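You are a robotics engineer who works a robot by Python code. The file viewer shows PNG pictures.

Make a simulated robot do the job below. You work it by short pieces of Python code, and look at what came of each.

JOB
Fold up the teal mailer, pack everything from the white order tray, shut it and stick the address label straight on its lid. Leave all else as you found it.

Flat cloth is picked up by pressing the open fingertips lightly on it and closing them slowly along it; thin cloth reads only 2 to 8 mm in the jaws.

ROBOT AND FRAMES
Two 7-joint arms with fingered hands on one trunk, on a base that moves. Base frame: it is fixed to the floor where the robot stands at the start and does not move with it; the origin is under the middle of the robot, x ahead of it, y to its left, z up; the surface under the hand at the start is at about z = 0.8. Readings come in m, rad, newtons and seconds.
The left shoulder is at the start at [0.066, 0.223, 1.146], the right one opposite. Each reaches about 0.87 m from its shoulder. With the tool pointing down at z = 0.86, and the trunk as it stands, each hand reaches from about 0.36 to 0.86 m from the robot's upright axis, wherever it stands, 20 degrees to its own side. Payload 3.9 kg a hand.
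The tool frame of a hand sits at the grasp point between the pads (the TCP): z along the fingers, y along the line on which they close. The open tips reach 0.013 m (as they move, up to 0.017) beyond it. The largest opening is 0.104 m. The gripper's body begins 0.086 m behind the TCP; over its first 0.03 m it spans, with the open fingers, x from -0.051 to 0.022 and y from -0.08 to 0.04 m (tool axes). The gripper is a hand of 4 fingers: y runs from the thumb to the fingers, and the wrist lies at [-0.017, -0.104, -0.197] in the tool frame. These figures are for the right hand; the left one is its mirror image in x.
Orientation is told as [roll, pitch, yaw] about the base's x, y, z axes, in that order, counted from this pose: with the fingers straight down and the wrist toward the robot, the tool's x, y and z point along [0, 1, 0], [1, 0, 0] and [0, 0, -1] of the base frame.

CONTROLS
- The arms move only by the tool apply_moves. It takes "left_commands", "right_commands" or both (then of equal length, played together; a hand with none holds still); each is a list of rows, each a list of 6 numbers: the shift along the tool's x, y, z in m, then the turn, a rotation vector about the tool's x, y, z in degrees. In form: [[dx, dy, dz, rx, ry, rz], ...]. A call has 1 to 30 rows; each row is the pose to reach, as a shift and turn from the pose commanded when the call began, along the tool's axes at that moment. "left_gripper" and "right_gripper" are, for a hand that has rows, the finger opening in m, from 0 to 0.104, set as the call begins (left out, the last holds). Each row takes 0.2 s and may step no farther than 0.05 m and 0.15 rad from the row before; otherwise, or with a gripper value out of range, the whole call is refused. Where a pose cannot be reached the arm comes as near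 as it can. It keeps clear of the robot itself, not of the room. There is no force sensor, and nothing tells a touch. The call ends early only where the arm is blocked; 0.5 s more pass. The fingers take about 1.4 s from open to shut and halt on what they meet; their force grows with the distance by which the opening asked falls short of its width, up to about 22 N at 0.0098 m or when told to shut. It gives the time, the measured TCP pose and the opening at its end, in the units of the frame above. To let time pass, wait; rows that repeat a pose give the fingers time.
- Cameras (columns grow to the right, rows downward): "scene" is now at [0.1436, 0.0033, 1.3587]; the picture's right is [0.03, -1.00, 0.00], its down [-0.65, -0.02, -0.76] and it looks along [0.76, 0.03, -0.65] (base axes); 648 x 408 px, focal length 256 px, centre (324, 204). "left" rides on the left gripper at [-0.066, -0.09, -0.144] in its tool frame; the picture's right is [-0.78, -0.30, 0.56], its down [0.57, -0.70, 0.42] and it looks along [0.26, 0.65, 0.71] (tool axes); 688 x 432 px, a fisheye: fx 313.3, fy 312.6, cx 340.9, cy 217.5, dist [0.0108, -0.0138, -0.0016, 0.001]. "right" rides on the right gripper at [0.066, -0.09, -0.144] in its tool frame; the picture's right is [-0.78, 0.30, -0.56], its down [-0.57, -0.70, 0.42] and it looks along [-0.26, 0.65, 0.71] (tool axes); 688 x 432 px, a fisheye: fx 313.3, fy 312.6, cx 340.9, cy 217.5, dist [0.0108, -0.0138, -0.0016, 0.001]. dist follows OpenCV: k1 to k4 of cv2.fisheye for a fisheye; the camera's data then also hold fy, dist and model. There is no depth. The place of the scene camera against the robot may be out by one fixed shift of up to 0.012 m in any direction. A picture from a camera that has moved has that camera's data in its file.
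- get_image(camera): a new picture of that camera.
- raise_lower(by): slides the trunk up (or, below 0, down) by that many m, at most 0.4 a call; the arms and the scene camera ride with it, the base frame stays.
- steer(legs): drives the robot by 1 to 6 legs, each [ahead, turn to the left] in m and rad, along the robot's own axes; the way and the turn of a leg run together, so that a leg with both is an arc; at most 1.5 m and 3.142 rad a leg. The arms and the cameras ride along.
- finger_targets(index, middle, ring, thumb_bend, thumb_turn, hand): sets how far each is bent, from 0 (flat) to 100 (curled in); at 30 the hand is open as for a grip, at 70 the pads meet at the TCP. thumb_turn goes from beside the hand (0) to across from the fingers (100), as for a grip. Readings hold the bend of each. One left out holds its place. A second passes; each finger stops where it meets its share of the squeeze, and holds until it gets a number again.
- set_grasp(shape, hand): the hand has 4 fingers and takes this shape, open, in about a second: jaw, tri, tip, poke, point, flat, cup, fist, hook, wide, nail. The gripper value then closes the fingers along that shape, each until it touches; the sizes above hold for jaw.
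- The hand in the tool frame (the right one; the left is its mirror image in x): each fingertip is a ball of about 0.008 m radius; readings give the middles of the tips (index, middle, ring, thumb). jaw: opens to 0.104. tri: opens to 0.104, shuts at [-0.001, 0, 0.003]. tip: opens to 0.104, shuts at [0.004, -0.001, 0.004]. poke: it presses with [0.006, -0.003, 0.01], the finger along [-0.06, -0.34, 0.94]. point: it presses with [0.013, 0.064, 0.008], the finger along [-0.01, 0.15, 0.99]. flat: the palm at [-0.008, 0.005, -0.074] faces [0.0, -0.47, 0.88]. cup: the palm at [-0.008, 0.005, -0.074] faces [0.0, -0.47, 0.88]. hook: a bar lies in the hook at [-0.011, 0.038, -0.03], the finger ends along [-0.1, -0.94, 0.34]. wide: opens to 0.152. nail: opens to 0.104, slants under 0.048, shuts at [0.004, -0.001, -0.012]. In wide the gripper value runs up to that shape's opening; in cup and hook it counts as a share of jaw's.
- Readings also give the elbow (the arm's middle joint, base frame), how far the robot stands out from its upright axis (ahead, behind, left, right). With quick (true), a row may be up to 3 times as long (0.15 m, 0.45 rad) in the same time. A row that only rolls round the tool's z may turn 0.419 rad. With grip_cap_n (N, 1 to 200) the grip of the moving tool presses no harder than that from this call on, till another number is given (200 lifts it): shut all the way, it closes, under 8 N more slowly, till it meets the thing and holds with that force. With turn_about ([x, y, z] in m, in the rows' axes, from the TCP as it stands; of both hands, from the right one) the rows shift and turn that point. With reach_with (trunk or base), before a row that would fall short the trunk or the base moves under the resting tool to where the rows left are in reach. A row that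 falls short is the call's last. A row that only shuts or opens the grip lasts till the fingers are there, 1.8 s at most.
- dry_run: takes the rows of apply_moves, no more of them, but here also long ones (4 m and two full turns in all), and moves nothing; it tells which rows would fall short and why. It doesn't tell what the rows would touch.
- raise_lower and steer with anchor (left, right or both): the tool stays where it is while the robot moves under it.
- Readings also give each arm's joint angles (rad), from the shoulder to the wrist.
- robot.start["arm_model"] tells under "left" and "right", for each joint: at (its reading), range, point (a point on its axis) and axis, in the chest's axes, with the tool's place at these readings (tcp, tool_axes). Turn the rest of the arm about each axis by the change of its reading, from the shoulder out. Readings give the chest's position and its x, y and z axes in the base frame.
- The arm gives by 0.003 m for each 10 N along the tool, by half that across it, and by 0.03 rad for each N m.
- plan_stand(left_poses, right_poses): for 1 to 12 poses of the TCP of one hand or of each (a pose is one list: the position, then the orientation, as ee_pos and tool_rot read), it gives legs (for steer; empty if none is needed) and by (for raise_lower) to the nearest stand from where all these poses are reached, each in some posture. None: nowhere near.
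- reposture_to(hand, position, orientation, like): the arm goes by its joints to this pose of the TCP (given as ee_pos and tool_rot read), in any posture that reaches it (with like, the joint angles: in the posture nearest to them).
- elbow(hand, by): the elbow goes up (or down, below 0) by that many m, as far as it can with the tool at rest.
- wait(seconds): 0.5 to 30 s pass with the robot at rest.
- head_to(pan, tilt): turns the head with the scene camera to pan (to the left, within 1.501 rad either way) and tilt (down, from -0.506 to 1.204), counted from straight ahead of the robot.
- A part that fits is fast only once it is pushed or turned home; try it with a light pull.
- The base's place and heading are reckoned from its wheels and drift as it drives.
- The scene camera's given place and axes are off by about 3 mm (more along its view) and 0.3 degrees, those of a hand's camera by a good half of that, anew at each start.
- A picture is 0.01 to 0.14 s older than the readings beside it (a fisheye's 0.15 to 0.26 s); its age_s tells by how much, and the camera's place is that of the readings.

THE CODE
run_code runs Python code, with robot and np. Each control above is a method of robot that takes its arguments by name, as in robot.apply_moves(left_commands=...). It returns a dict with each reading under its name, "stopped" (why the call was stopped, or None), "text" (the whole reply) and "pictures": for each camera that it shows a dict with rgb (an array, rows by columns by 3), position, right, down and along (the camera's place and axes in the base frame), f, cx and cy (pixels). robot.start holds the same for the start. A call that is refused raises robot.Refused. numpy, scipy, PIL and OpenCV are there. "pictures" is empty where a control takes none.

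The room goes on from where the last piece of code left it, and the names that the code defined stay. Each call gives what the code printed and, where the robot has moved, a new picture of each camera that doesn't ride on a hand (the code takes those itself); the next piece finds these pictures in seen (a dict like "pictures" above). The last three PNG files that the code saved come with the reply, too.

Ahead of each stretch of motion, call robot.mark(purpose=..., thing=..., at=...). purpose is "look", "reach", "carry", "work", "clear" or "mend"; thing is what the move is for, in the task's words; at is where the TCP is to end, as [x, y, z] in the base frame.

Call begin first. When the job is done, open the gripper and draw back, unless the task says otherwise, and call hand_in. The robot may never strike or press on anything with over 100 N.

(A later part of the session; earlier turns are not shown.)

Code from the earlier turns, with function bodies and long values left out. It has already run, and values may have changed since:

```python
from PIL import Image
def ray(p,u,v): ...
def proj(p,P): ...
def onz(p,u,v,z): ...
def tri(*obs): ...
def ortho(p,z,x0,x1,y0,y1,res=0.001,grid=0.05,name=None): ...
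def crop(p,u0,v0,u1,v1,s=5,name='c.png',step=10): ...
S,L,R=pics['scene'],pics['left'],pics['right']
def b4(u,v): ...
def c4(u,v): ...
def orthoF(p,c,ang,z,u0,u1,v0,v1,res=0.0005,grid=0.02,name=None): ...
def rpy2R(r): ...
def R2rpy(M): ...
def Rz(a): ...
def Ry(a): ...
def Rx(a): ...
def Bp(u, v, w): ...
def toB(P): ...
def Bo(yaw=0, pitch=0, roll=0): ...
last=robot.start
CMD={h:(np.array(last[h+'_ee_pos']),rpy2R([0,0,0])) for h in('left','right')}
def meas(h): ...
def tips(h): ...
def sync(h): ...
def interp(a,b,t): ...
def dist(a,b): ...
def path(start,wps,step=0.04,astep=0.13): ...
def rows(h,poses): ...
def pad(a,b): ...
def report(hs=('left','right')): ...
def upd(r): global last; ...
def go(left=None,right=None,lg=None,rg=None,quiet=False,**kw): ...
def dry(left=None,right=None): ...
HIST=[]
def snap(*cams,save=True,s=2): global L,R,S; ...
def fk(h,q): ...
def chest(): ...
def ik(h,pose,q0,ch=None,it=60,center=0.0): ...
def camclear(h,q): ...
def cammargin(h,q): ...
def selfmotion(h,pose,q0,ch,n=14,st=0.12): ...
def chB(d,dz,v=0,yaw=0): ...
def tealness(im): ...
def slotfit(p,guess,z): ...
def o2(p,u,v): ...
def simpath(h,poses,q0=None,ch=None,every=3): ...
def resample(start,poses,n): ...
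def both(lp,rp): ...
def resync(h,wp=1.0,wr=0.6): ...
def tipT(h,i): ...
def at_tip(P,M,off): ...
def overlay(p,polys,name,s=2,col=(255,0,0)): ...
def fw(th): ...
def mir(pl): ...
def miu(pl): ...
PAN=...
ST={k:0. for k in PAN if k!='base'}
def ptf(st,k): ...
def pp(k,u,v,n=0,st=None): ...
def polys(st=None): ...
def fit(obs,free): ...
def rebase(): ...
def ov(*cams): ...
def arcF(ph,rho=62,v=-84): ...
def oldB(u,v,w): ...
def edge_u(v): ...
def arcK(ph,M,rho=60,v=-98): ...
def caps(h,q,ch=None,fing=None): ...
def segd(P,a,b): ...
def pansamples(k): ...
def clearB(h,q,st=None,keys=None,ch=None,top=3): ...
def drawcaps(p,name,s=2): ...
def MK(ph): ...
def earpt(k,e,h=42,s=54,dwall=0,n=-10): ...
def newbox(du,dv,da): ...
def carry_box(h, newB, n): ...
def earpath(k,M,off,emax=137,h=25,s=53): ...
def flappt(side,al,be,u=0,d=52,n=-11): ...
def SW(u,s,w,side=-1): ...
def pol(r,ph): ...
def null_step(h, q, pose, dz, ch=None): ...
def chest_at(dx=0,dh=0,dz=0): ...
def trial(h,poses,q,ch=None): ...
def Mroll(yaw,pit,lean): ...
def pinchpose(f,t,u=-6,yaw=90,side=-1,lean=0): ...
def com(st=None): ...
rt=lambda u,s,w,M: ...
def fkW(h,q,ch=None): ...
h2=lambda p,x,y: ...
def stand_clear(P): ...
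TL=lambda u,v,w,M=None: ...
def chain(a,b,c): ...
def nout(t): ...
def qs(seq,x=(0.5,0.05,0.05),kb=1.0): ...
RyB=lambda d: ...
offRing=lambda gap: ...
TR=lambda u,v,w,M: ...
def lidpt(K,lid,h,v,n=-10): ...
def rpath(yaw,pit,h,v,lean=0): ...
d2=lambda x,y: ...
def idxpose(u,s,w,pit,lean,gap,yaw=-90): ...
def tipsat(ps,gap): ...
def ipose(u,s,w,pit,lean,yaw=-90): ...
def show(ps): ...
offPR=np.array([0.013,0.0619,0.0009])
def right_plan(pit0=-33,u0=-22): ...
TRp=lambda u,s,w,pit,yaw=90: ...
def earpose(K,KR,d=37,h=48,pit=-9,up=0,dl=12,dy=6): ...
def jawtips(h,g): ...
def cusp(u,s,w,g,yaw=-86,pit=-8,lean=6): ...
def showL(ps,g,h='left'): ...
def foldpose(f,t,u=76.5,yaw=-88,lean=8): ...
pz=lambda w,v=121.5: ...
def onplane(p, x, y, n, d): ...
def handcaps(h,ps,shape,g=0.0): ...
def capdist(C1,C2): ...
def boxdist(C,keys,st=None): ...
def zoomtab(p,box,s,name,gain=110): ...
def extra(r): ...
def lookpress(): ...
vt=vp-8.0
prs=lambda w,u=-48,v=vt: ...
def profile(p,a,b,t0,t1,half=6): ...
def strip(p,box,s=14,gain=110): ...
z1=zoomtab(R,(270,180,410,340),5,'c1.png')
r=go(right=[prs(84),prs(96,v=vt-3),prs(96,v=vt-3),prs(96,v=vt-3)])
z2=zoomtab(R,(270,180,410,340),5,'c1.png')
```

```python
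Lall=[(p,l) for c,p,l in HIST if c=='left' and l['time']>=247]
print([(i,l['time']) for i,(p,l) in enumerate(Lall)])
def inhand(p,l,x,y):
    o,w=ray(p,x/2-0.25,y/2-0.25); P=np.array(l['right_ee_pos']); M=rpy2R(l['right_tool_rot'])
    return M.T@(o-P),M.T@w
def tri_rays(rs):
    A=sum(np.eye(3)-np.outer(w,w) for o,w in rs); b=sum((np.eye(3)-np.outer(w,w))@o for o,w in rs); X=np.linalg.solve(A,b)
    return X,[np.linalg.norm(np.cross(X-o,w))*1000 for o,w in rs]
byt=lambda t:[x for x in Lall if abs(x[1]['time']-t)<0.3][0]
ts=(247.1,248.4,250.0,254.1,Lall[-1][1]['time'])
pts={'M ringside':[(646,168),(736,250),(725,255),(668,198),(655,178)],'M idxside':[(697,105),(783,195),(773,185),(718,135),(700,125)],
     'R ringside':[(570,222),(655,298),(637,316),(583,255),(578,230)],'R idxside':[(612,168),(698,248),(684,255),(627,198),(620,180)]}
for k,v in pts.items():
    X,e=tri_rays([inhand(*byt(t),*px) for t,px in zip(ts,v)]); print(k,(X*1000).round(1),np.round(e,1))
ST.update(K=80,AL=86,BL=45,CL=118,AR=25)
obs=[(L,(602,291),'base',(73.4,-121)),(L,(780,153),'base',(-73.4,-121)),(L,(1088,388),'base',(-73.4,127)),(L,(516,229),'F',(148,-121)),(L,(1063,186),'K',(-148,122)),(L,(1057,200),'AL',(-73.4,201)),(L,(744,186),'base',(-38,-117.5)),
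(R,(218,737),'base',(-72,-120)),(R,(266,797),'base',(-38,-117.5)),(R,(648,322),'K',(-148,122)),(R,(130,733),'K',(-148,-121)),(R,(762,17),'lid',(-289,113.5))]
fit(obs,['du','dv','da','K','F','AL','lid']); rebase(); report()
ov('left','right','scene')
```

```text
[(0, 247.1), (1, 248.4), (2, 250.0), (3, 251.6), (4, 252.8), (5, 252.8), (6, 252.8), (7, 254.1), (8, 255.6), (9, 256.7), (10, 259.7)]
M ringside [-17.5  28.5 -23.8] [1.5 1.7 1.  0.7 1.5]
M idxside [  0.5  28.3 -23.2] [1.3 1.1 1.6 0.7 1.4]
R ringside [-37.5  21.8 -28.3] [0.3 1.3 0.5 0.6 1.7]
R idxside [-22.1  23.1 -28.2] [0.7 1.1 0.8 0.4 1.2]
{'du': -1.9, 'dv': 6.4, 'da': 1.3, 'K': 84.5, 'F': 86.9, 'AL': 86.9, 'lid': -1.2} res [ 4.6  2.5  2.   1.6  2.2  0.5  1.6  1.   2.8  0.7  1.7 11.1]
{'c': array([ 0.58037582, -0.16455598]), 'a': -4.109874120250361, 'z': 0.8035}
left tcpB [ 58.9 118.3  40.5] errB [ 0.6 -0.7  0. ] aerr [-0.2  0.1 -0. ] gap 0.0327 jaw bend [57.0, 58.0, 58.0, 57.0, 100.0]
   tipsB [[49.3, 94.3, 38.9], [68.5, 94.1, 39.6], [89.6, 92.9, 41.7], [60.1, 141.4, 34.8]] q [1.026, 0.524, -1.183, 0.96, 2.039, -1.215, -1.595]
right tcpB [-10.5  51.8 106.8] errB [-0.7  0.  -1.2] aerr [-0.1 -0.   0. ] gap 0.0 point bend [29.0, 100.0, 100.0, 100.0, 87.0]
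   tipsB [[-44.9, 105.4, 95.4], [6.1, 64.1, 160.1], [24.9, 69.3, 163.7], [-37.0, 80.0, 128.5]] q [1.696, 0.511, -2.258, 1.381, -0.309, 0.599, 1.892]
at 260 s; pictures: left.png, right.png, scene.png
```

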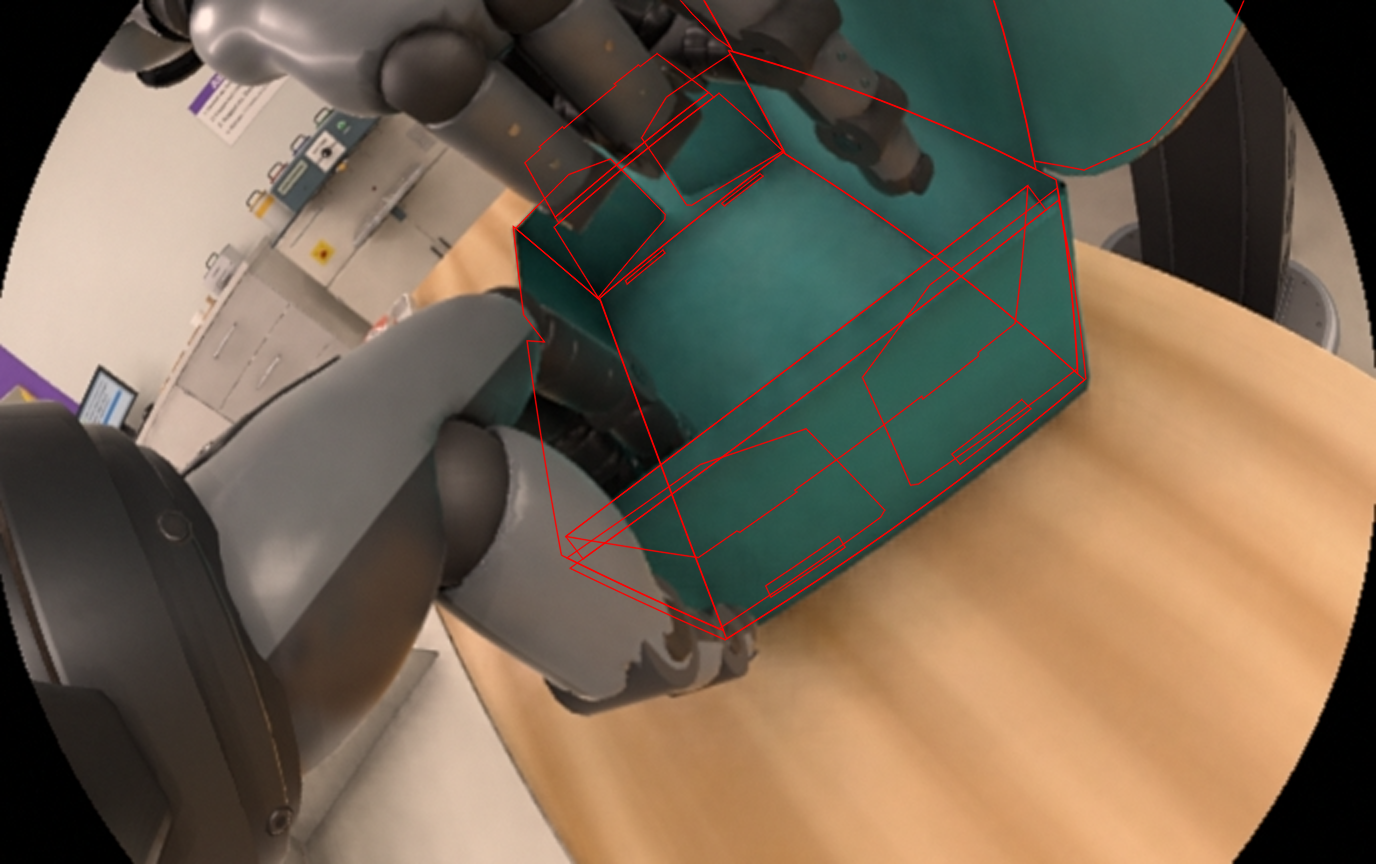

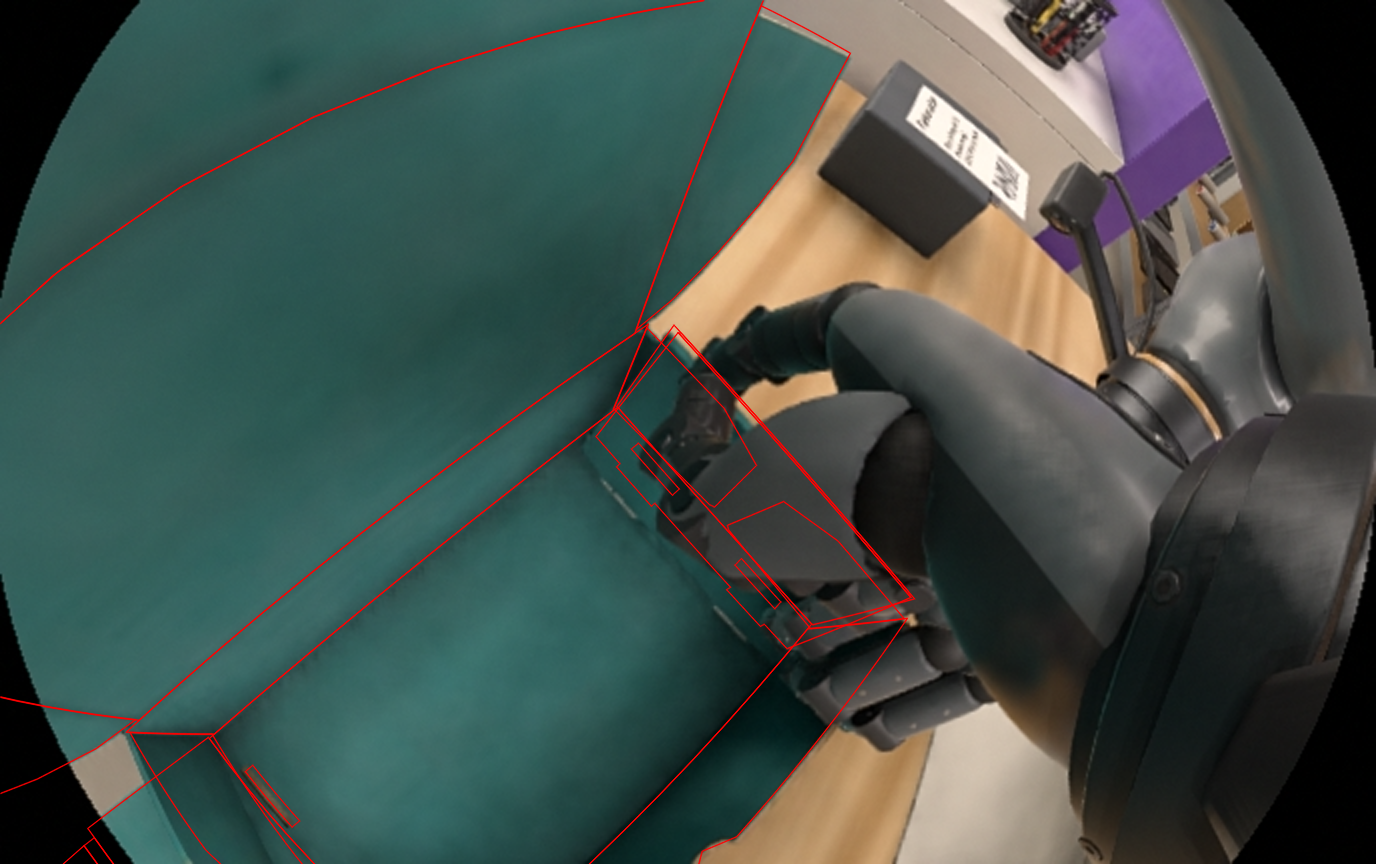

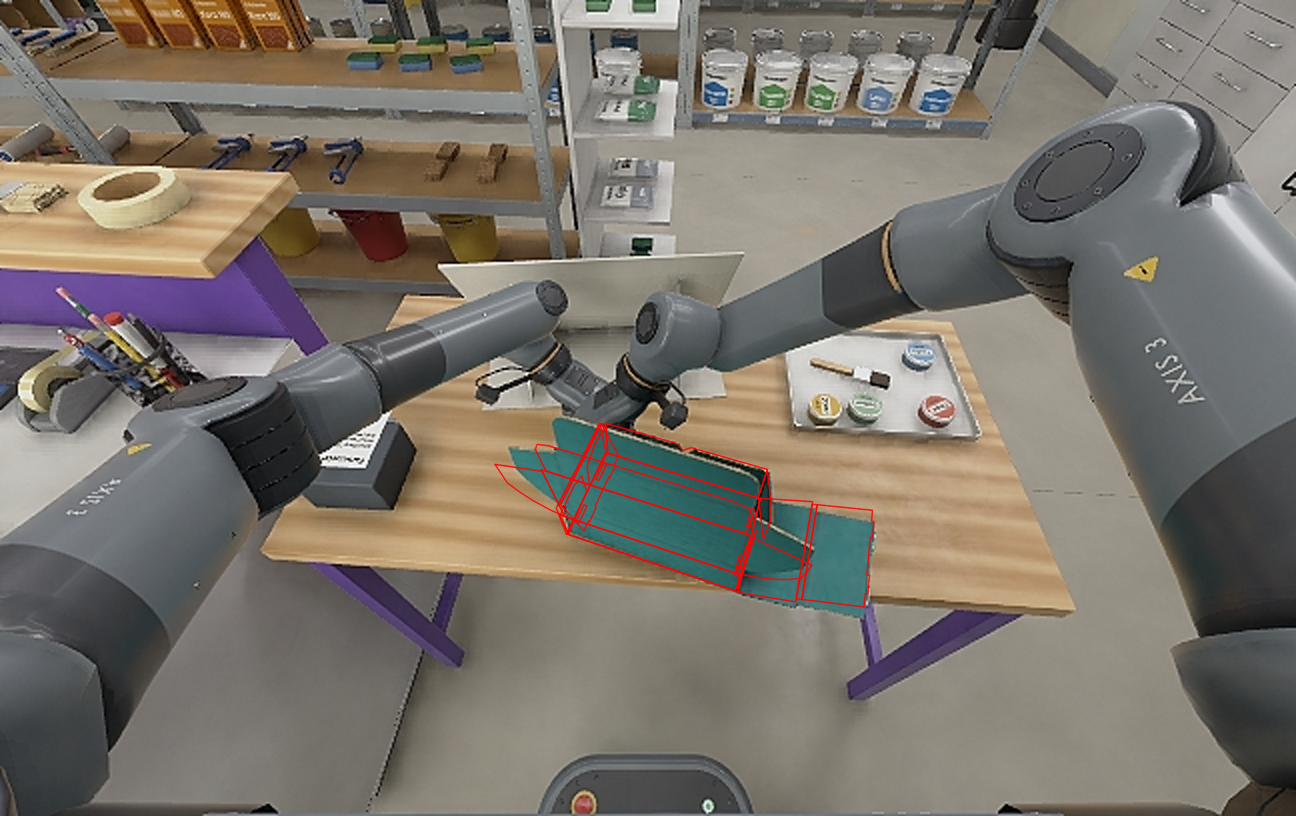

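```python
def handcaps(h,ps,shape,g=0.0):
    sg=1 if h=='right' else -1; T=lambda x,y,z: toB(ps[0]+ps[1]@np.array([x*sg,y,z])); C={}
    for n,x in (('I',0.012),('M',-0.010),('R',-0.032)):
        kn=T(x,0.028,-0.078); dz=-0.005 if n=='R' else 0
        if shape=='jaw': pip=T(x,0.033+g*0.25,-0.035); tip=T(x*0.8,0.008+g/2,0.003)
        elif n=='I': pip=T(x,0.052,-0.04); tip=T(x,0.062,0.001)
        else: pip=T(x,0.021+dz,-0.033+dz); tip=T(x,-0.006,-0.045+dz)
        C['p'+n]=(kn,pip,10); C['d'+n]=(pip,tip,9)
    if shape=='jaw': C['t1']=(T(0.005,-0.045,-0.1),T(0,-0.04-g*0.15,-0.045),15); C['t2']=(T(0,-0.04-g*0.15,-0.045),T(0,-0.009-g/2,0.002),9)
    else: C['t1']=(T(0.005,-0.045,-0.1),T(0.012,-0.025,-0.045),15); C['t2']=(T(0.012,-0.025,-0.045),T(0.018,0.03,-0.026),9)
    return C
q0=np.array(last['right_joint angles']); ST.update(K=84,lid=-1)
def chk(poses,q,keys=('lid','T','DL','DR','F'),st=None,v=True,CL=None):
    for ps in poses:
        o,q=trial('right',[ps],q); C={**caps('right',q),**handcaps('right',ps,'point')}
        if v: print(toB(ps[0]+ps[1]@offPR).round(0),o[0].round(2),boxdist(C,keys,st),capdist(C,CL) if CL else '')
    return q
Mt=Mroll(105,12,4)
wp=[at_tip(Bp(-50,85,200),Mroll(108,14,8),offPR),at_tip(Bp(-72,60,300),Mt,offPR),at_tip(Bp(-124,60,303),Mt,offPR),at_tip(Bp(-126,60,270),Mt,offPR)]
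q=chk(path(CMD['right'],wp,step=0.05),q0)
q=chk([at_tip(Bp(-84,60,272),Mt,offPR)],q,st={**ST,'K':90,'lid':0})
offK=np.array([-0.009,0.013,-0.0265])
Lp=(Bp(52.5,124,42),Mroll(-90,-6,1)); o,ql=trial('left',[Lp],np.array(last['left_joint angles'])); CL_={**caps('left',ql),**handcaps('left',Lp,'jaw',0.006)}
for u0,yaw,pit,lean in ((-22,108,-12,8),(-25,105,-12,6),(-25,104,-15,5),(-27,102,-12,6)):
    ps=at_tip(Bp(u0,119,77),Mroll(yaw,pit,lean),offK); print(u0,yaw,pit,lean); chk([ps],q0,st={**ST,'K':90,'lid':0},CL=CL_)
    C=handcaps('right',ps,'point'); print('   thumb',C['t2'][0].round(0),C['t2'][1].round(0),'ring',C['dR'][0].round(0),'mid',C['dM'][0].round(0),C['dM'][1].round(0))
```

```text
[-46.  98. 131.] [61.64  0.    0.31  1.48] (34, 'dI', 'lid') 
[-48.  91. 165.] [62.67  0.    0.31  1.57] (36, 'dI', 'lid') 
[-50.  85. 200.] [62.97  0.    0.31  1.64] (38, 'dI', 'lid') 
[-57.  77. 233.] [66.16  0.    0.29  1.74] (35, 'dI', 'T') 
[-65.  68. 267.] [68.51  0.    0.28  1.83] (32, 'dI', 'T') 
[-72.  60. 300.] [70.09  0.    0.26  1.9 ] (31, 'dI', 'T') 
[-98.  60. 301.] [75.4   0.    0.25  1.98] (12, 'dI', 'T') 
[-124.   60.  303.] [80.49  0.    0.25  2.05] (17, 'dI', 'T') 
[-126.   60.  270.] [84.06  0.    0.24  2.05] (9, 'dI', 'T') 
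[-84.  60. 272.] [75.47  0.    0.25  1.94] (1, 'dI', 'T') 
-22 108 -12 8
[-61. 163.  66.] [45.85  0.    0.72  1.27] (13, 'cam', 'lid') (-4, 'palmR', 'palmI')
   thumb [-28.  74.  88.] [-52. 127.  84.] ring [  1. 127.  86.] mid [-22. 125.  85.] [-12.  98.  90.]
-25 105 -12 6
[-62. 165.  64.] [49.12  0.    0.73  1.34] (-1, 'cam', 'lid') (2, 'palmR', 'palmI')
   thumb [-34.  74.  88.] [-55. 128.  83.] ring [ -2. 125.  86.] mid [-25. 126.  85.] [-17.  98.  90.]
-25 104 -15 5
[-61. 166.  66.] [46.27  0.    0.79  1.35] (-5, 'cam', 'lid') (4, 'palmR', 'palmI')
   thumb [-35.  74.  86.] [-55. 129.  84.] ring [ -2. 124.  87.] mid [-25. 125.  85.] [-17.  97.  89.]
-27 102 -12 6
[-61. 167.  64.] [51.27  0.    0.73  1.38] (-11, 'cam', 'lid') (6, 'palmR', 'palmI')
   thumb [-38.  75.  88.] [-56. 130.  83.] ring [ -3. 124.  86.] mid [-27. 126.  85.] [-20.  97.  90.]
at 260 s; pictures: none, as the robot has not moved
```

```python
robot.mark(purpose='mend',thing='teal mailer: stand the back wall up again',at=list(map(float,at_tip(Bp(-84,60,272),Mt,offPR)[0])))
wp=[at_tip(Bp(-50,85,200),Mroll(108,14,8),offPR),at_tip(Bp(-74,60,300),Mt,offPR),at_tip(Bp(-122,60,303),Mt,offPR),at_tip(Bp(-126,60,270),Mt,offPR)]
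pth=path(CMD['right'],wp,step=0.048)+[at_tip(Bp(u,60,271),Mt,offPR) for u in (-108,-94,-83)]
go(right=pth)
lp=(Bp(58,122.5,42),Mroll(-90,-6,1))
r=go(left=[lp]*4,lg=0.0,grip_cap_n=12); print(extra(r))
snap('scene','left','right'); ST.update(K=90,lid=0,AL=89,BL=50,CL=130); ov('left','right')
```

```text
right tcpB [-53.6   4.5 280.9] errB [ 0.3 -0.5 -1.9] aerr [0.  0.1 0.2] gap 0.0 point bend [29.0, 100.0, 100.0, 100.0, 87.0]
   tipsB [[-83.3, 60.9, 270.0], [-40.8, 12.7, 336.0], [-22.0, 16.4, 341.3], [-79.9, 33.3, 302.1]] q [2.183, 0.909, -2.311, 1.936, -0.417, 0.559, 2.142]
left tcpB [ 57.8 121.6  42.6] errB [-0.2 -0.9  0.6] aerr [-0.1  0.2 -0.3] gap 0.0142 jaw bend [68.0, 68.0, 68.0, 65.0, 100.0]
   tipsB [[50.4, 108.8, 40.8], [68.3, 109.4, 40.8], [87.8, 110.9, 43.0], [58.1, 130.4, 40.5]] q [1.016, 0.553, -1.182, 1.002, 2.037, -1.183, -1.557]
["left joints allow a turn about the tool's z of: [0.349, -0.698]"]
at 265 s; pictures: scene, scene.png, left.png, right.png
```

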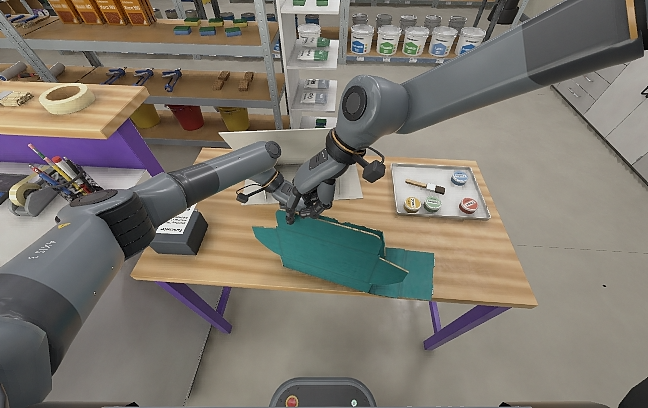

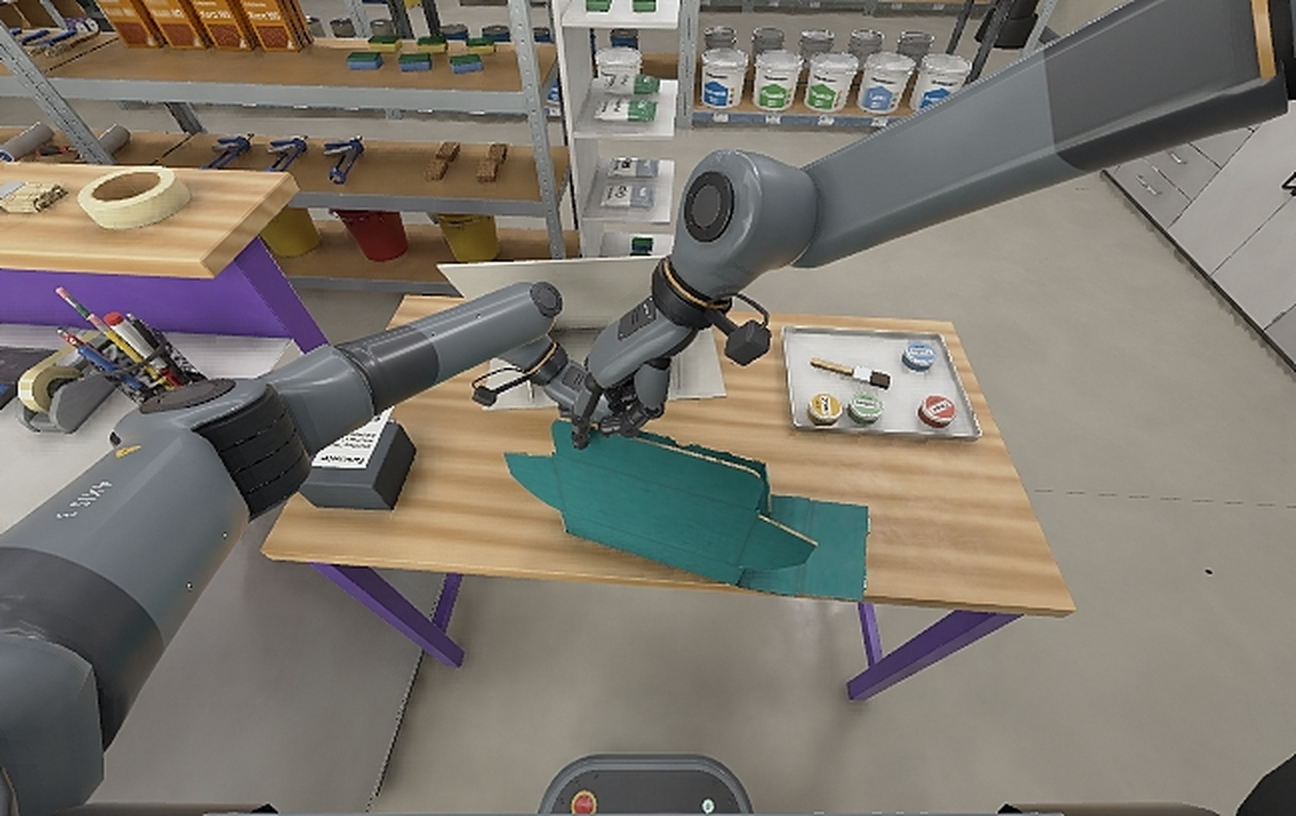

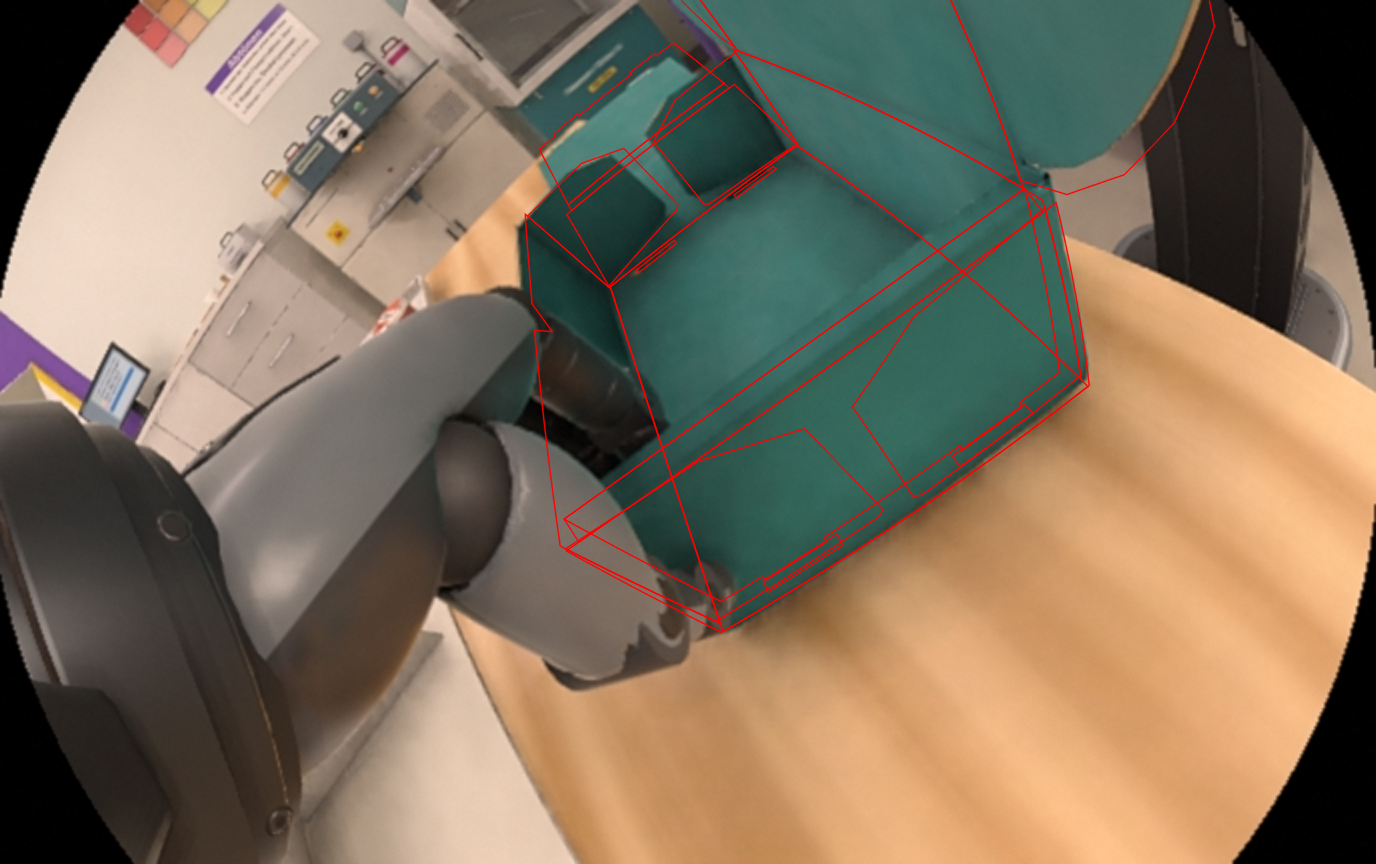

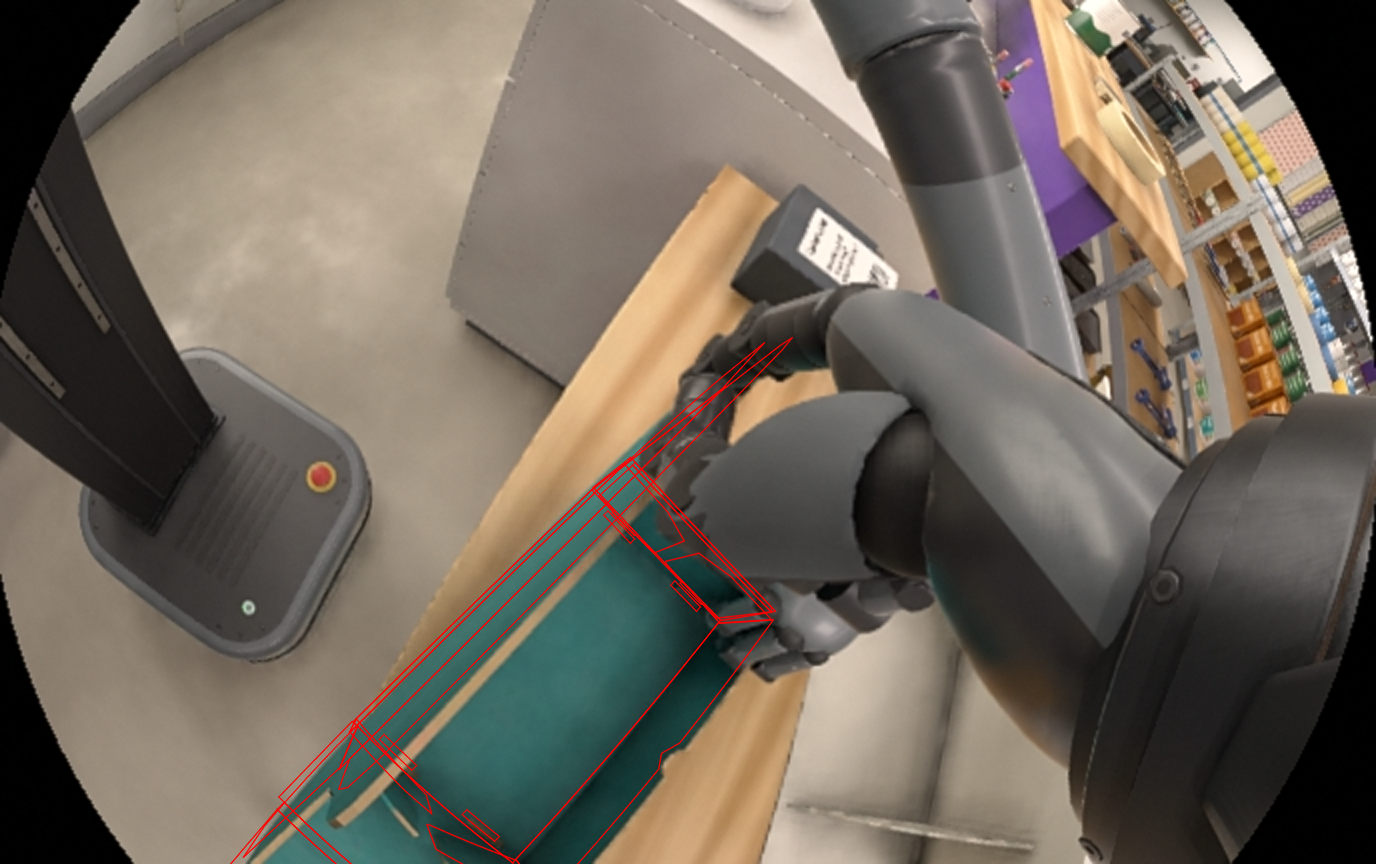

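```python
snap('left','right',save=True)
obs=[(L,(603,291),'base',(73.4,-121)),(L,(787,155),'base',(-73.4,-121)),(L,(1087,379),'base',(-73.4,127)),(L,(517,229),'F',(148,-121)),(L,(1046,176),'K',(-148,122)),(L,(1052,199),'AL',(-73.4,201)),(L,(746,190),'base',(-38,-117.5)),(L,(726,60),'K',(-148,-121)),
(R,(669,762),'F',(137,0)),(S,(566,533),'base',(-75,126)),(S,(506,454),'DL',(-286,179)),(S,(817,545),'DR',(-286,-179))]
print(PAN['DL'][3])
fit(obs[:9],['du','dv','da','K','F','AL']); ov('left'); crop(L,490,70,550,120,16,'c1.png')
```

```text
[(-151, 113.5), (-156, 132), (-172, 153), (-190, 168), (-210, 179), (-261, 179), (-286, 113.5)]
{'du': 2.9, 'dv': -2.9, 'da': 1.9, 'K': 86.5, 'F': 82.9, 'AL': 86.4} res [2.2 2.2 1.1 3.5 3.3 0.7 2.  4.6 1.2]
at 265 s; pictures: right.png, left.png, c1.png
```

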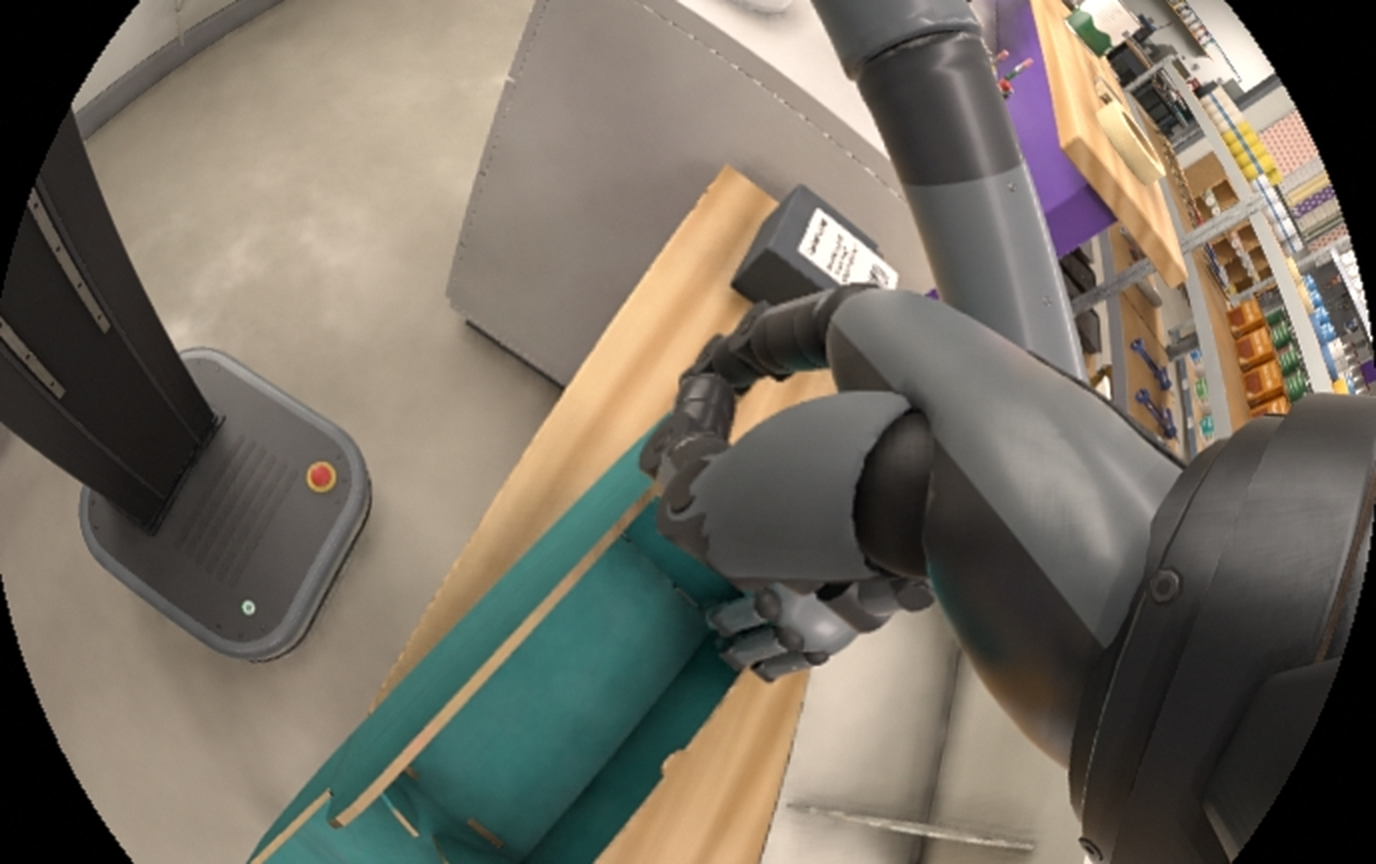

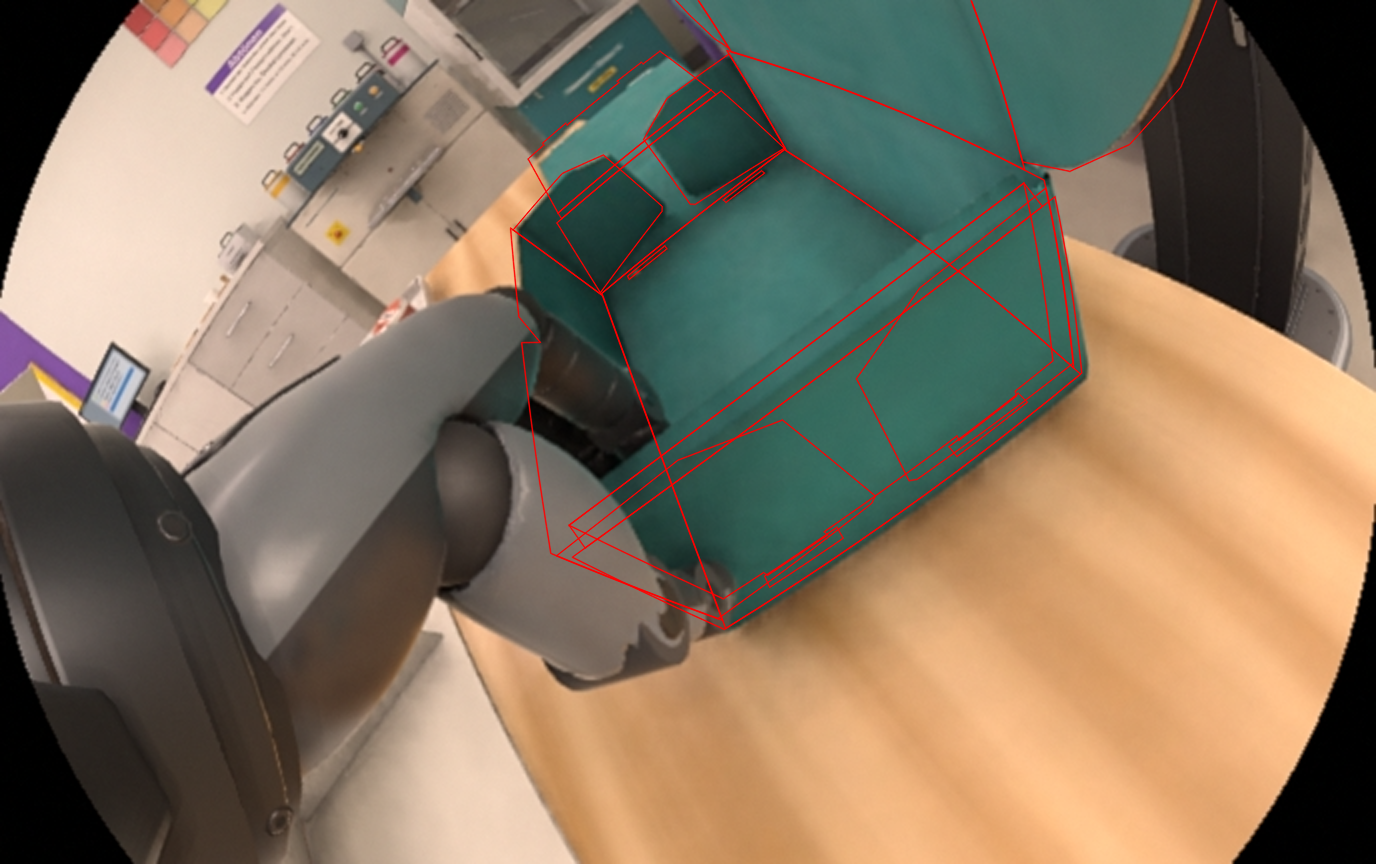

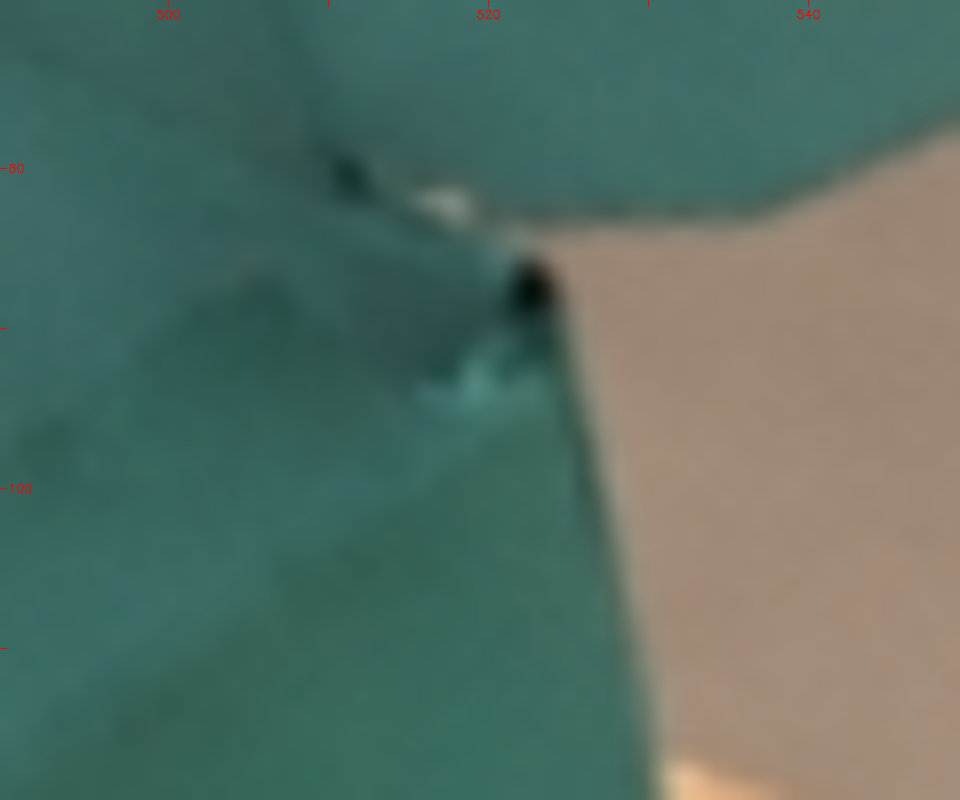

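```python
ST.update(F=85,AL=88); rebase(); ST.update(K=86.5,lid=0)
Mk=Mroll(106,-11,7)
kn=lambda w,u=-25,v=119: at_tip(Bp(u,v,w),Mk,offK)
wp=[at_tip(Bp(-92,60,306),Mt,offPR),at_tip(Bp(-55,66,300),Mt,offPR),at_tip(Bp(-50,110,190),Mroll(106,2,7),offPR),kn(100,v=118)]
pth=path(CMD['right'],wp,step=0.048)
CL_={**caps('left',np.array(last['left_joint angles'])),**handcaps('left',meas('left'),'jaw',0.006)}
q=chk(pth+[kn(77)],np.array(last['right_joint angles']),CL=CL_)
robot.mark(purpose='reach',thing='teal mailer: top of the left wall',at=list(map(float,kn(100)[0])))
go(right=pth+[pth[-1]]); report(['left'])
snap('scene','left','right'); ov('right')
```

```text
{'c': array([ 0.58302451, -0.16769709]), 'a': -2.18335379992636, 'z': 0.8035}
[-92.  60. 306.] [73.37  0.    0.25  1.97] (13, 'dI', 'T') (134, 'dI', 'fore')
[-55.  66. 300.] [66.44  0.    0.27  1.84] (31, 'dI', 'T') (117, 'dI', 'fore')
[-53.  81. 263.] [67.02  0.    0.32  1.8 ] (28, 'dI', 'T') (100, 'palmR', 'fore')
[-52.  96. 227.] [65.63  0.    0.37  1.74] (28, 'dI', 'T') (79, 'palmR', 'fore')
[-50. 110. 190.] [62.23  0.    0.44  1.66] (27, 'dI', 'DL') (69, 'palmR', 'fore')
[-54. 128. 156.] [60.74  0.    0.51  1.59] (21, 'dI', 'DL') (50, 'pR', 'palmI')
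[-59. 146. 121.] [56.63  0.    0.59  1.5 ] (14, 'dI', 'DL') (27, 'pR', 'palmI')
[-63. 163.  87.] [49.8   0.    0.68  1.38] (12, 'dI', 'DL') (16, 'palmR', 'palmI')
[-63. 164.  64.] [47.61  0.    0.69  1.31] (14, 'cam', 'lid') (6, 'palmR', 'palmI')
right tcpB [-34.1 110.3  72. ] errB [ 0.9  2.2 -0.5] aerr [-0.4 -0.   0.1] gap 0.0961 point bend [30.0, 100.0, 100.0, 100.0, 87.0]
   tipsB [[-62.0, 166.2, 87.5], [-12.8, 97.5, 123.5], [6.8, 99.1, 126.8], [-55.4, 129.0, 106.1]] q [1.237, 0.614, -1.885, 1.375, -0.22, 0.424, 1.468]
left tcpB [ 58.7 122.8  42.8] errB [-0.6 -0.7  0.8] aerr [-0.1  0.1 -0.3] gap 0.0113 jaw bend [68.0, 68.0, 70.0, 66.0, 100.0]
   tipsB [[50.9, 110.2, 41.0], [68.8, 110.3, 41.0], [88.4, 113.5, 43.2], [59.3, 131.6, 40.7]] q [1.016, 0.553, -1.182, 1.004, 2.037, -1.183, -1.557]
at 268 s; pictures: scene, scene.png, left.png, right.png
```

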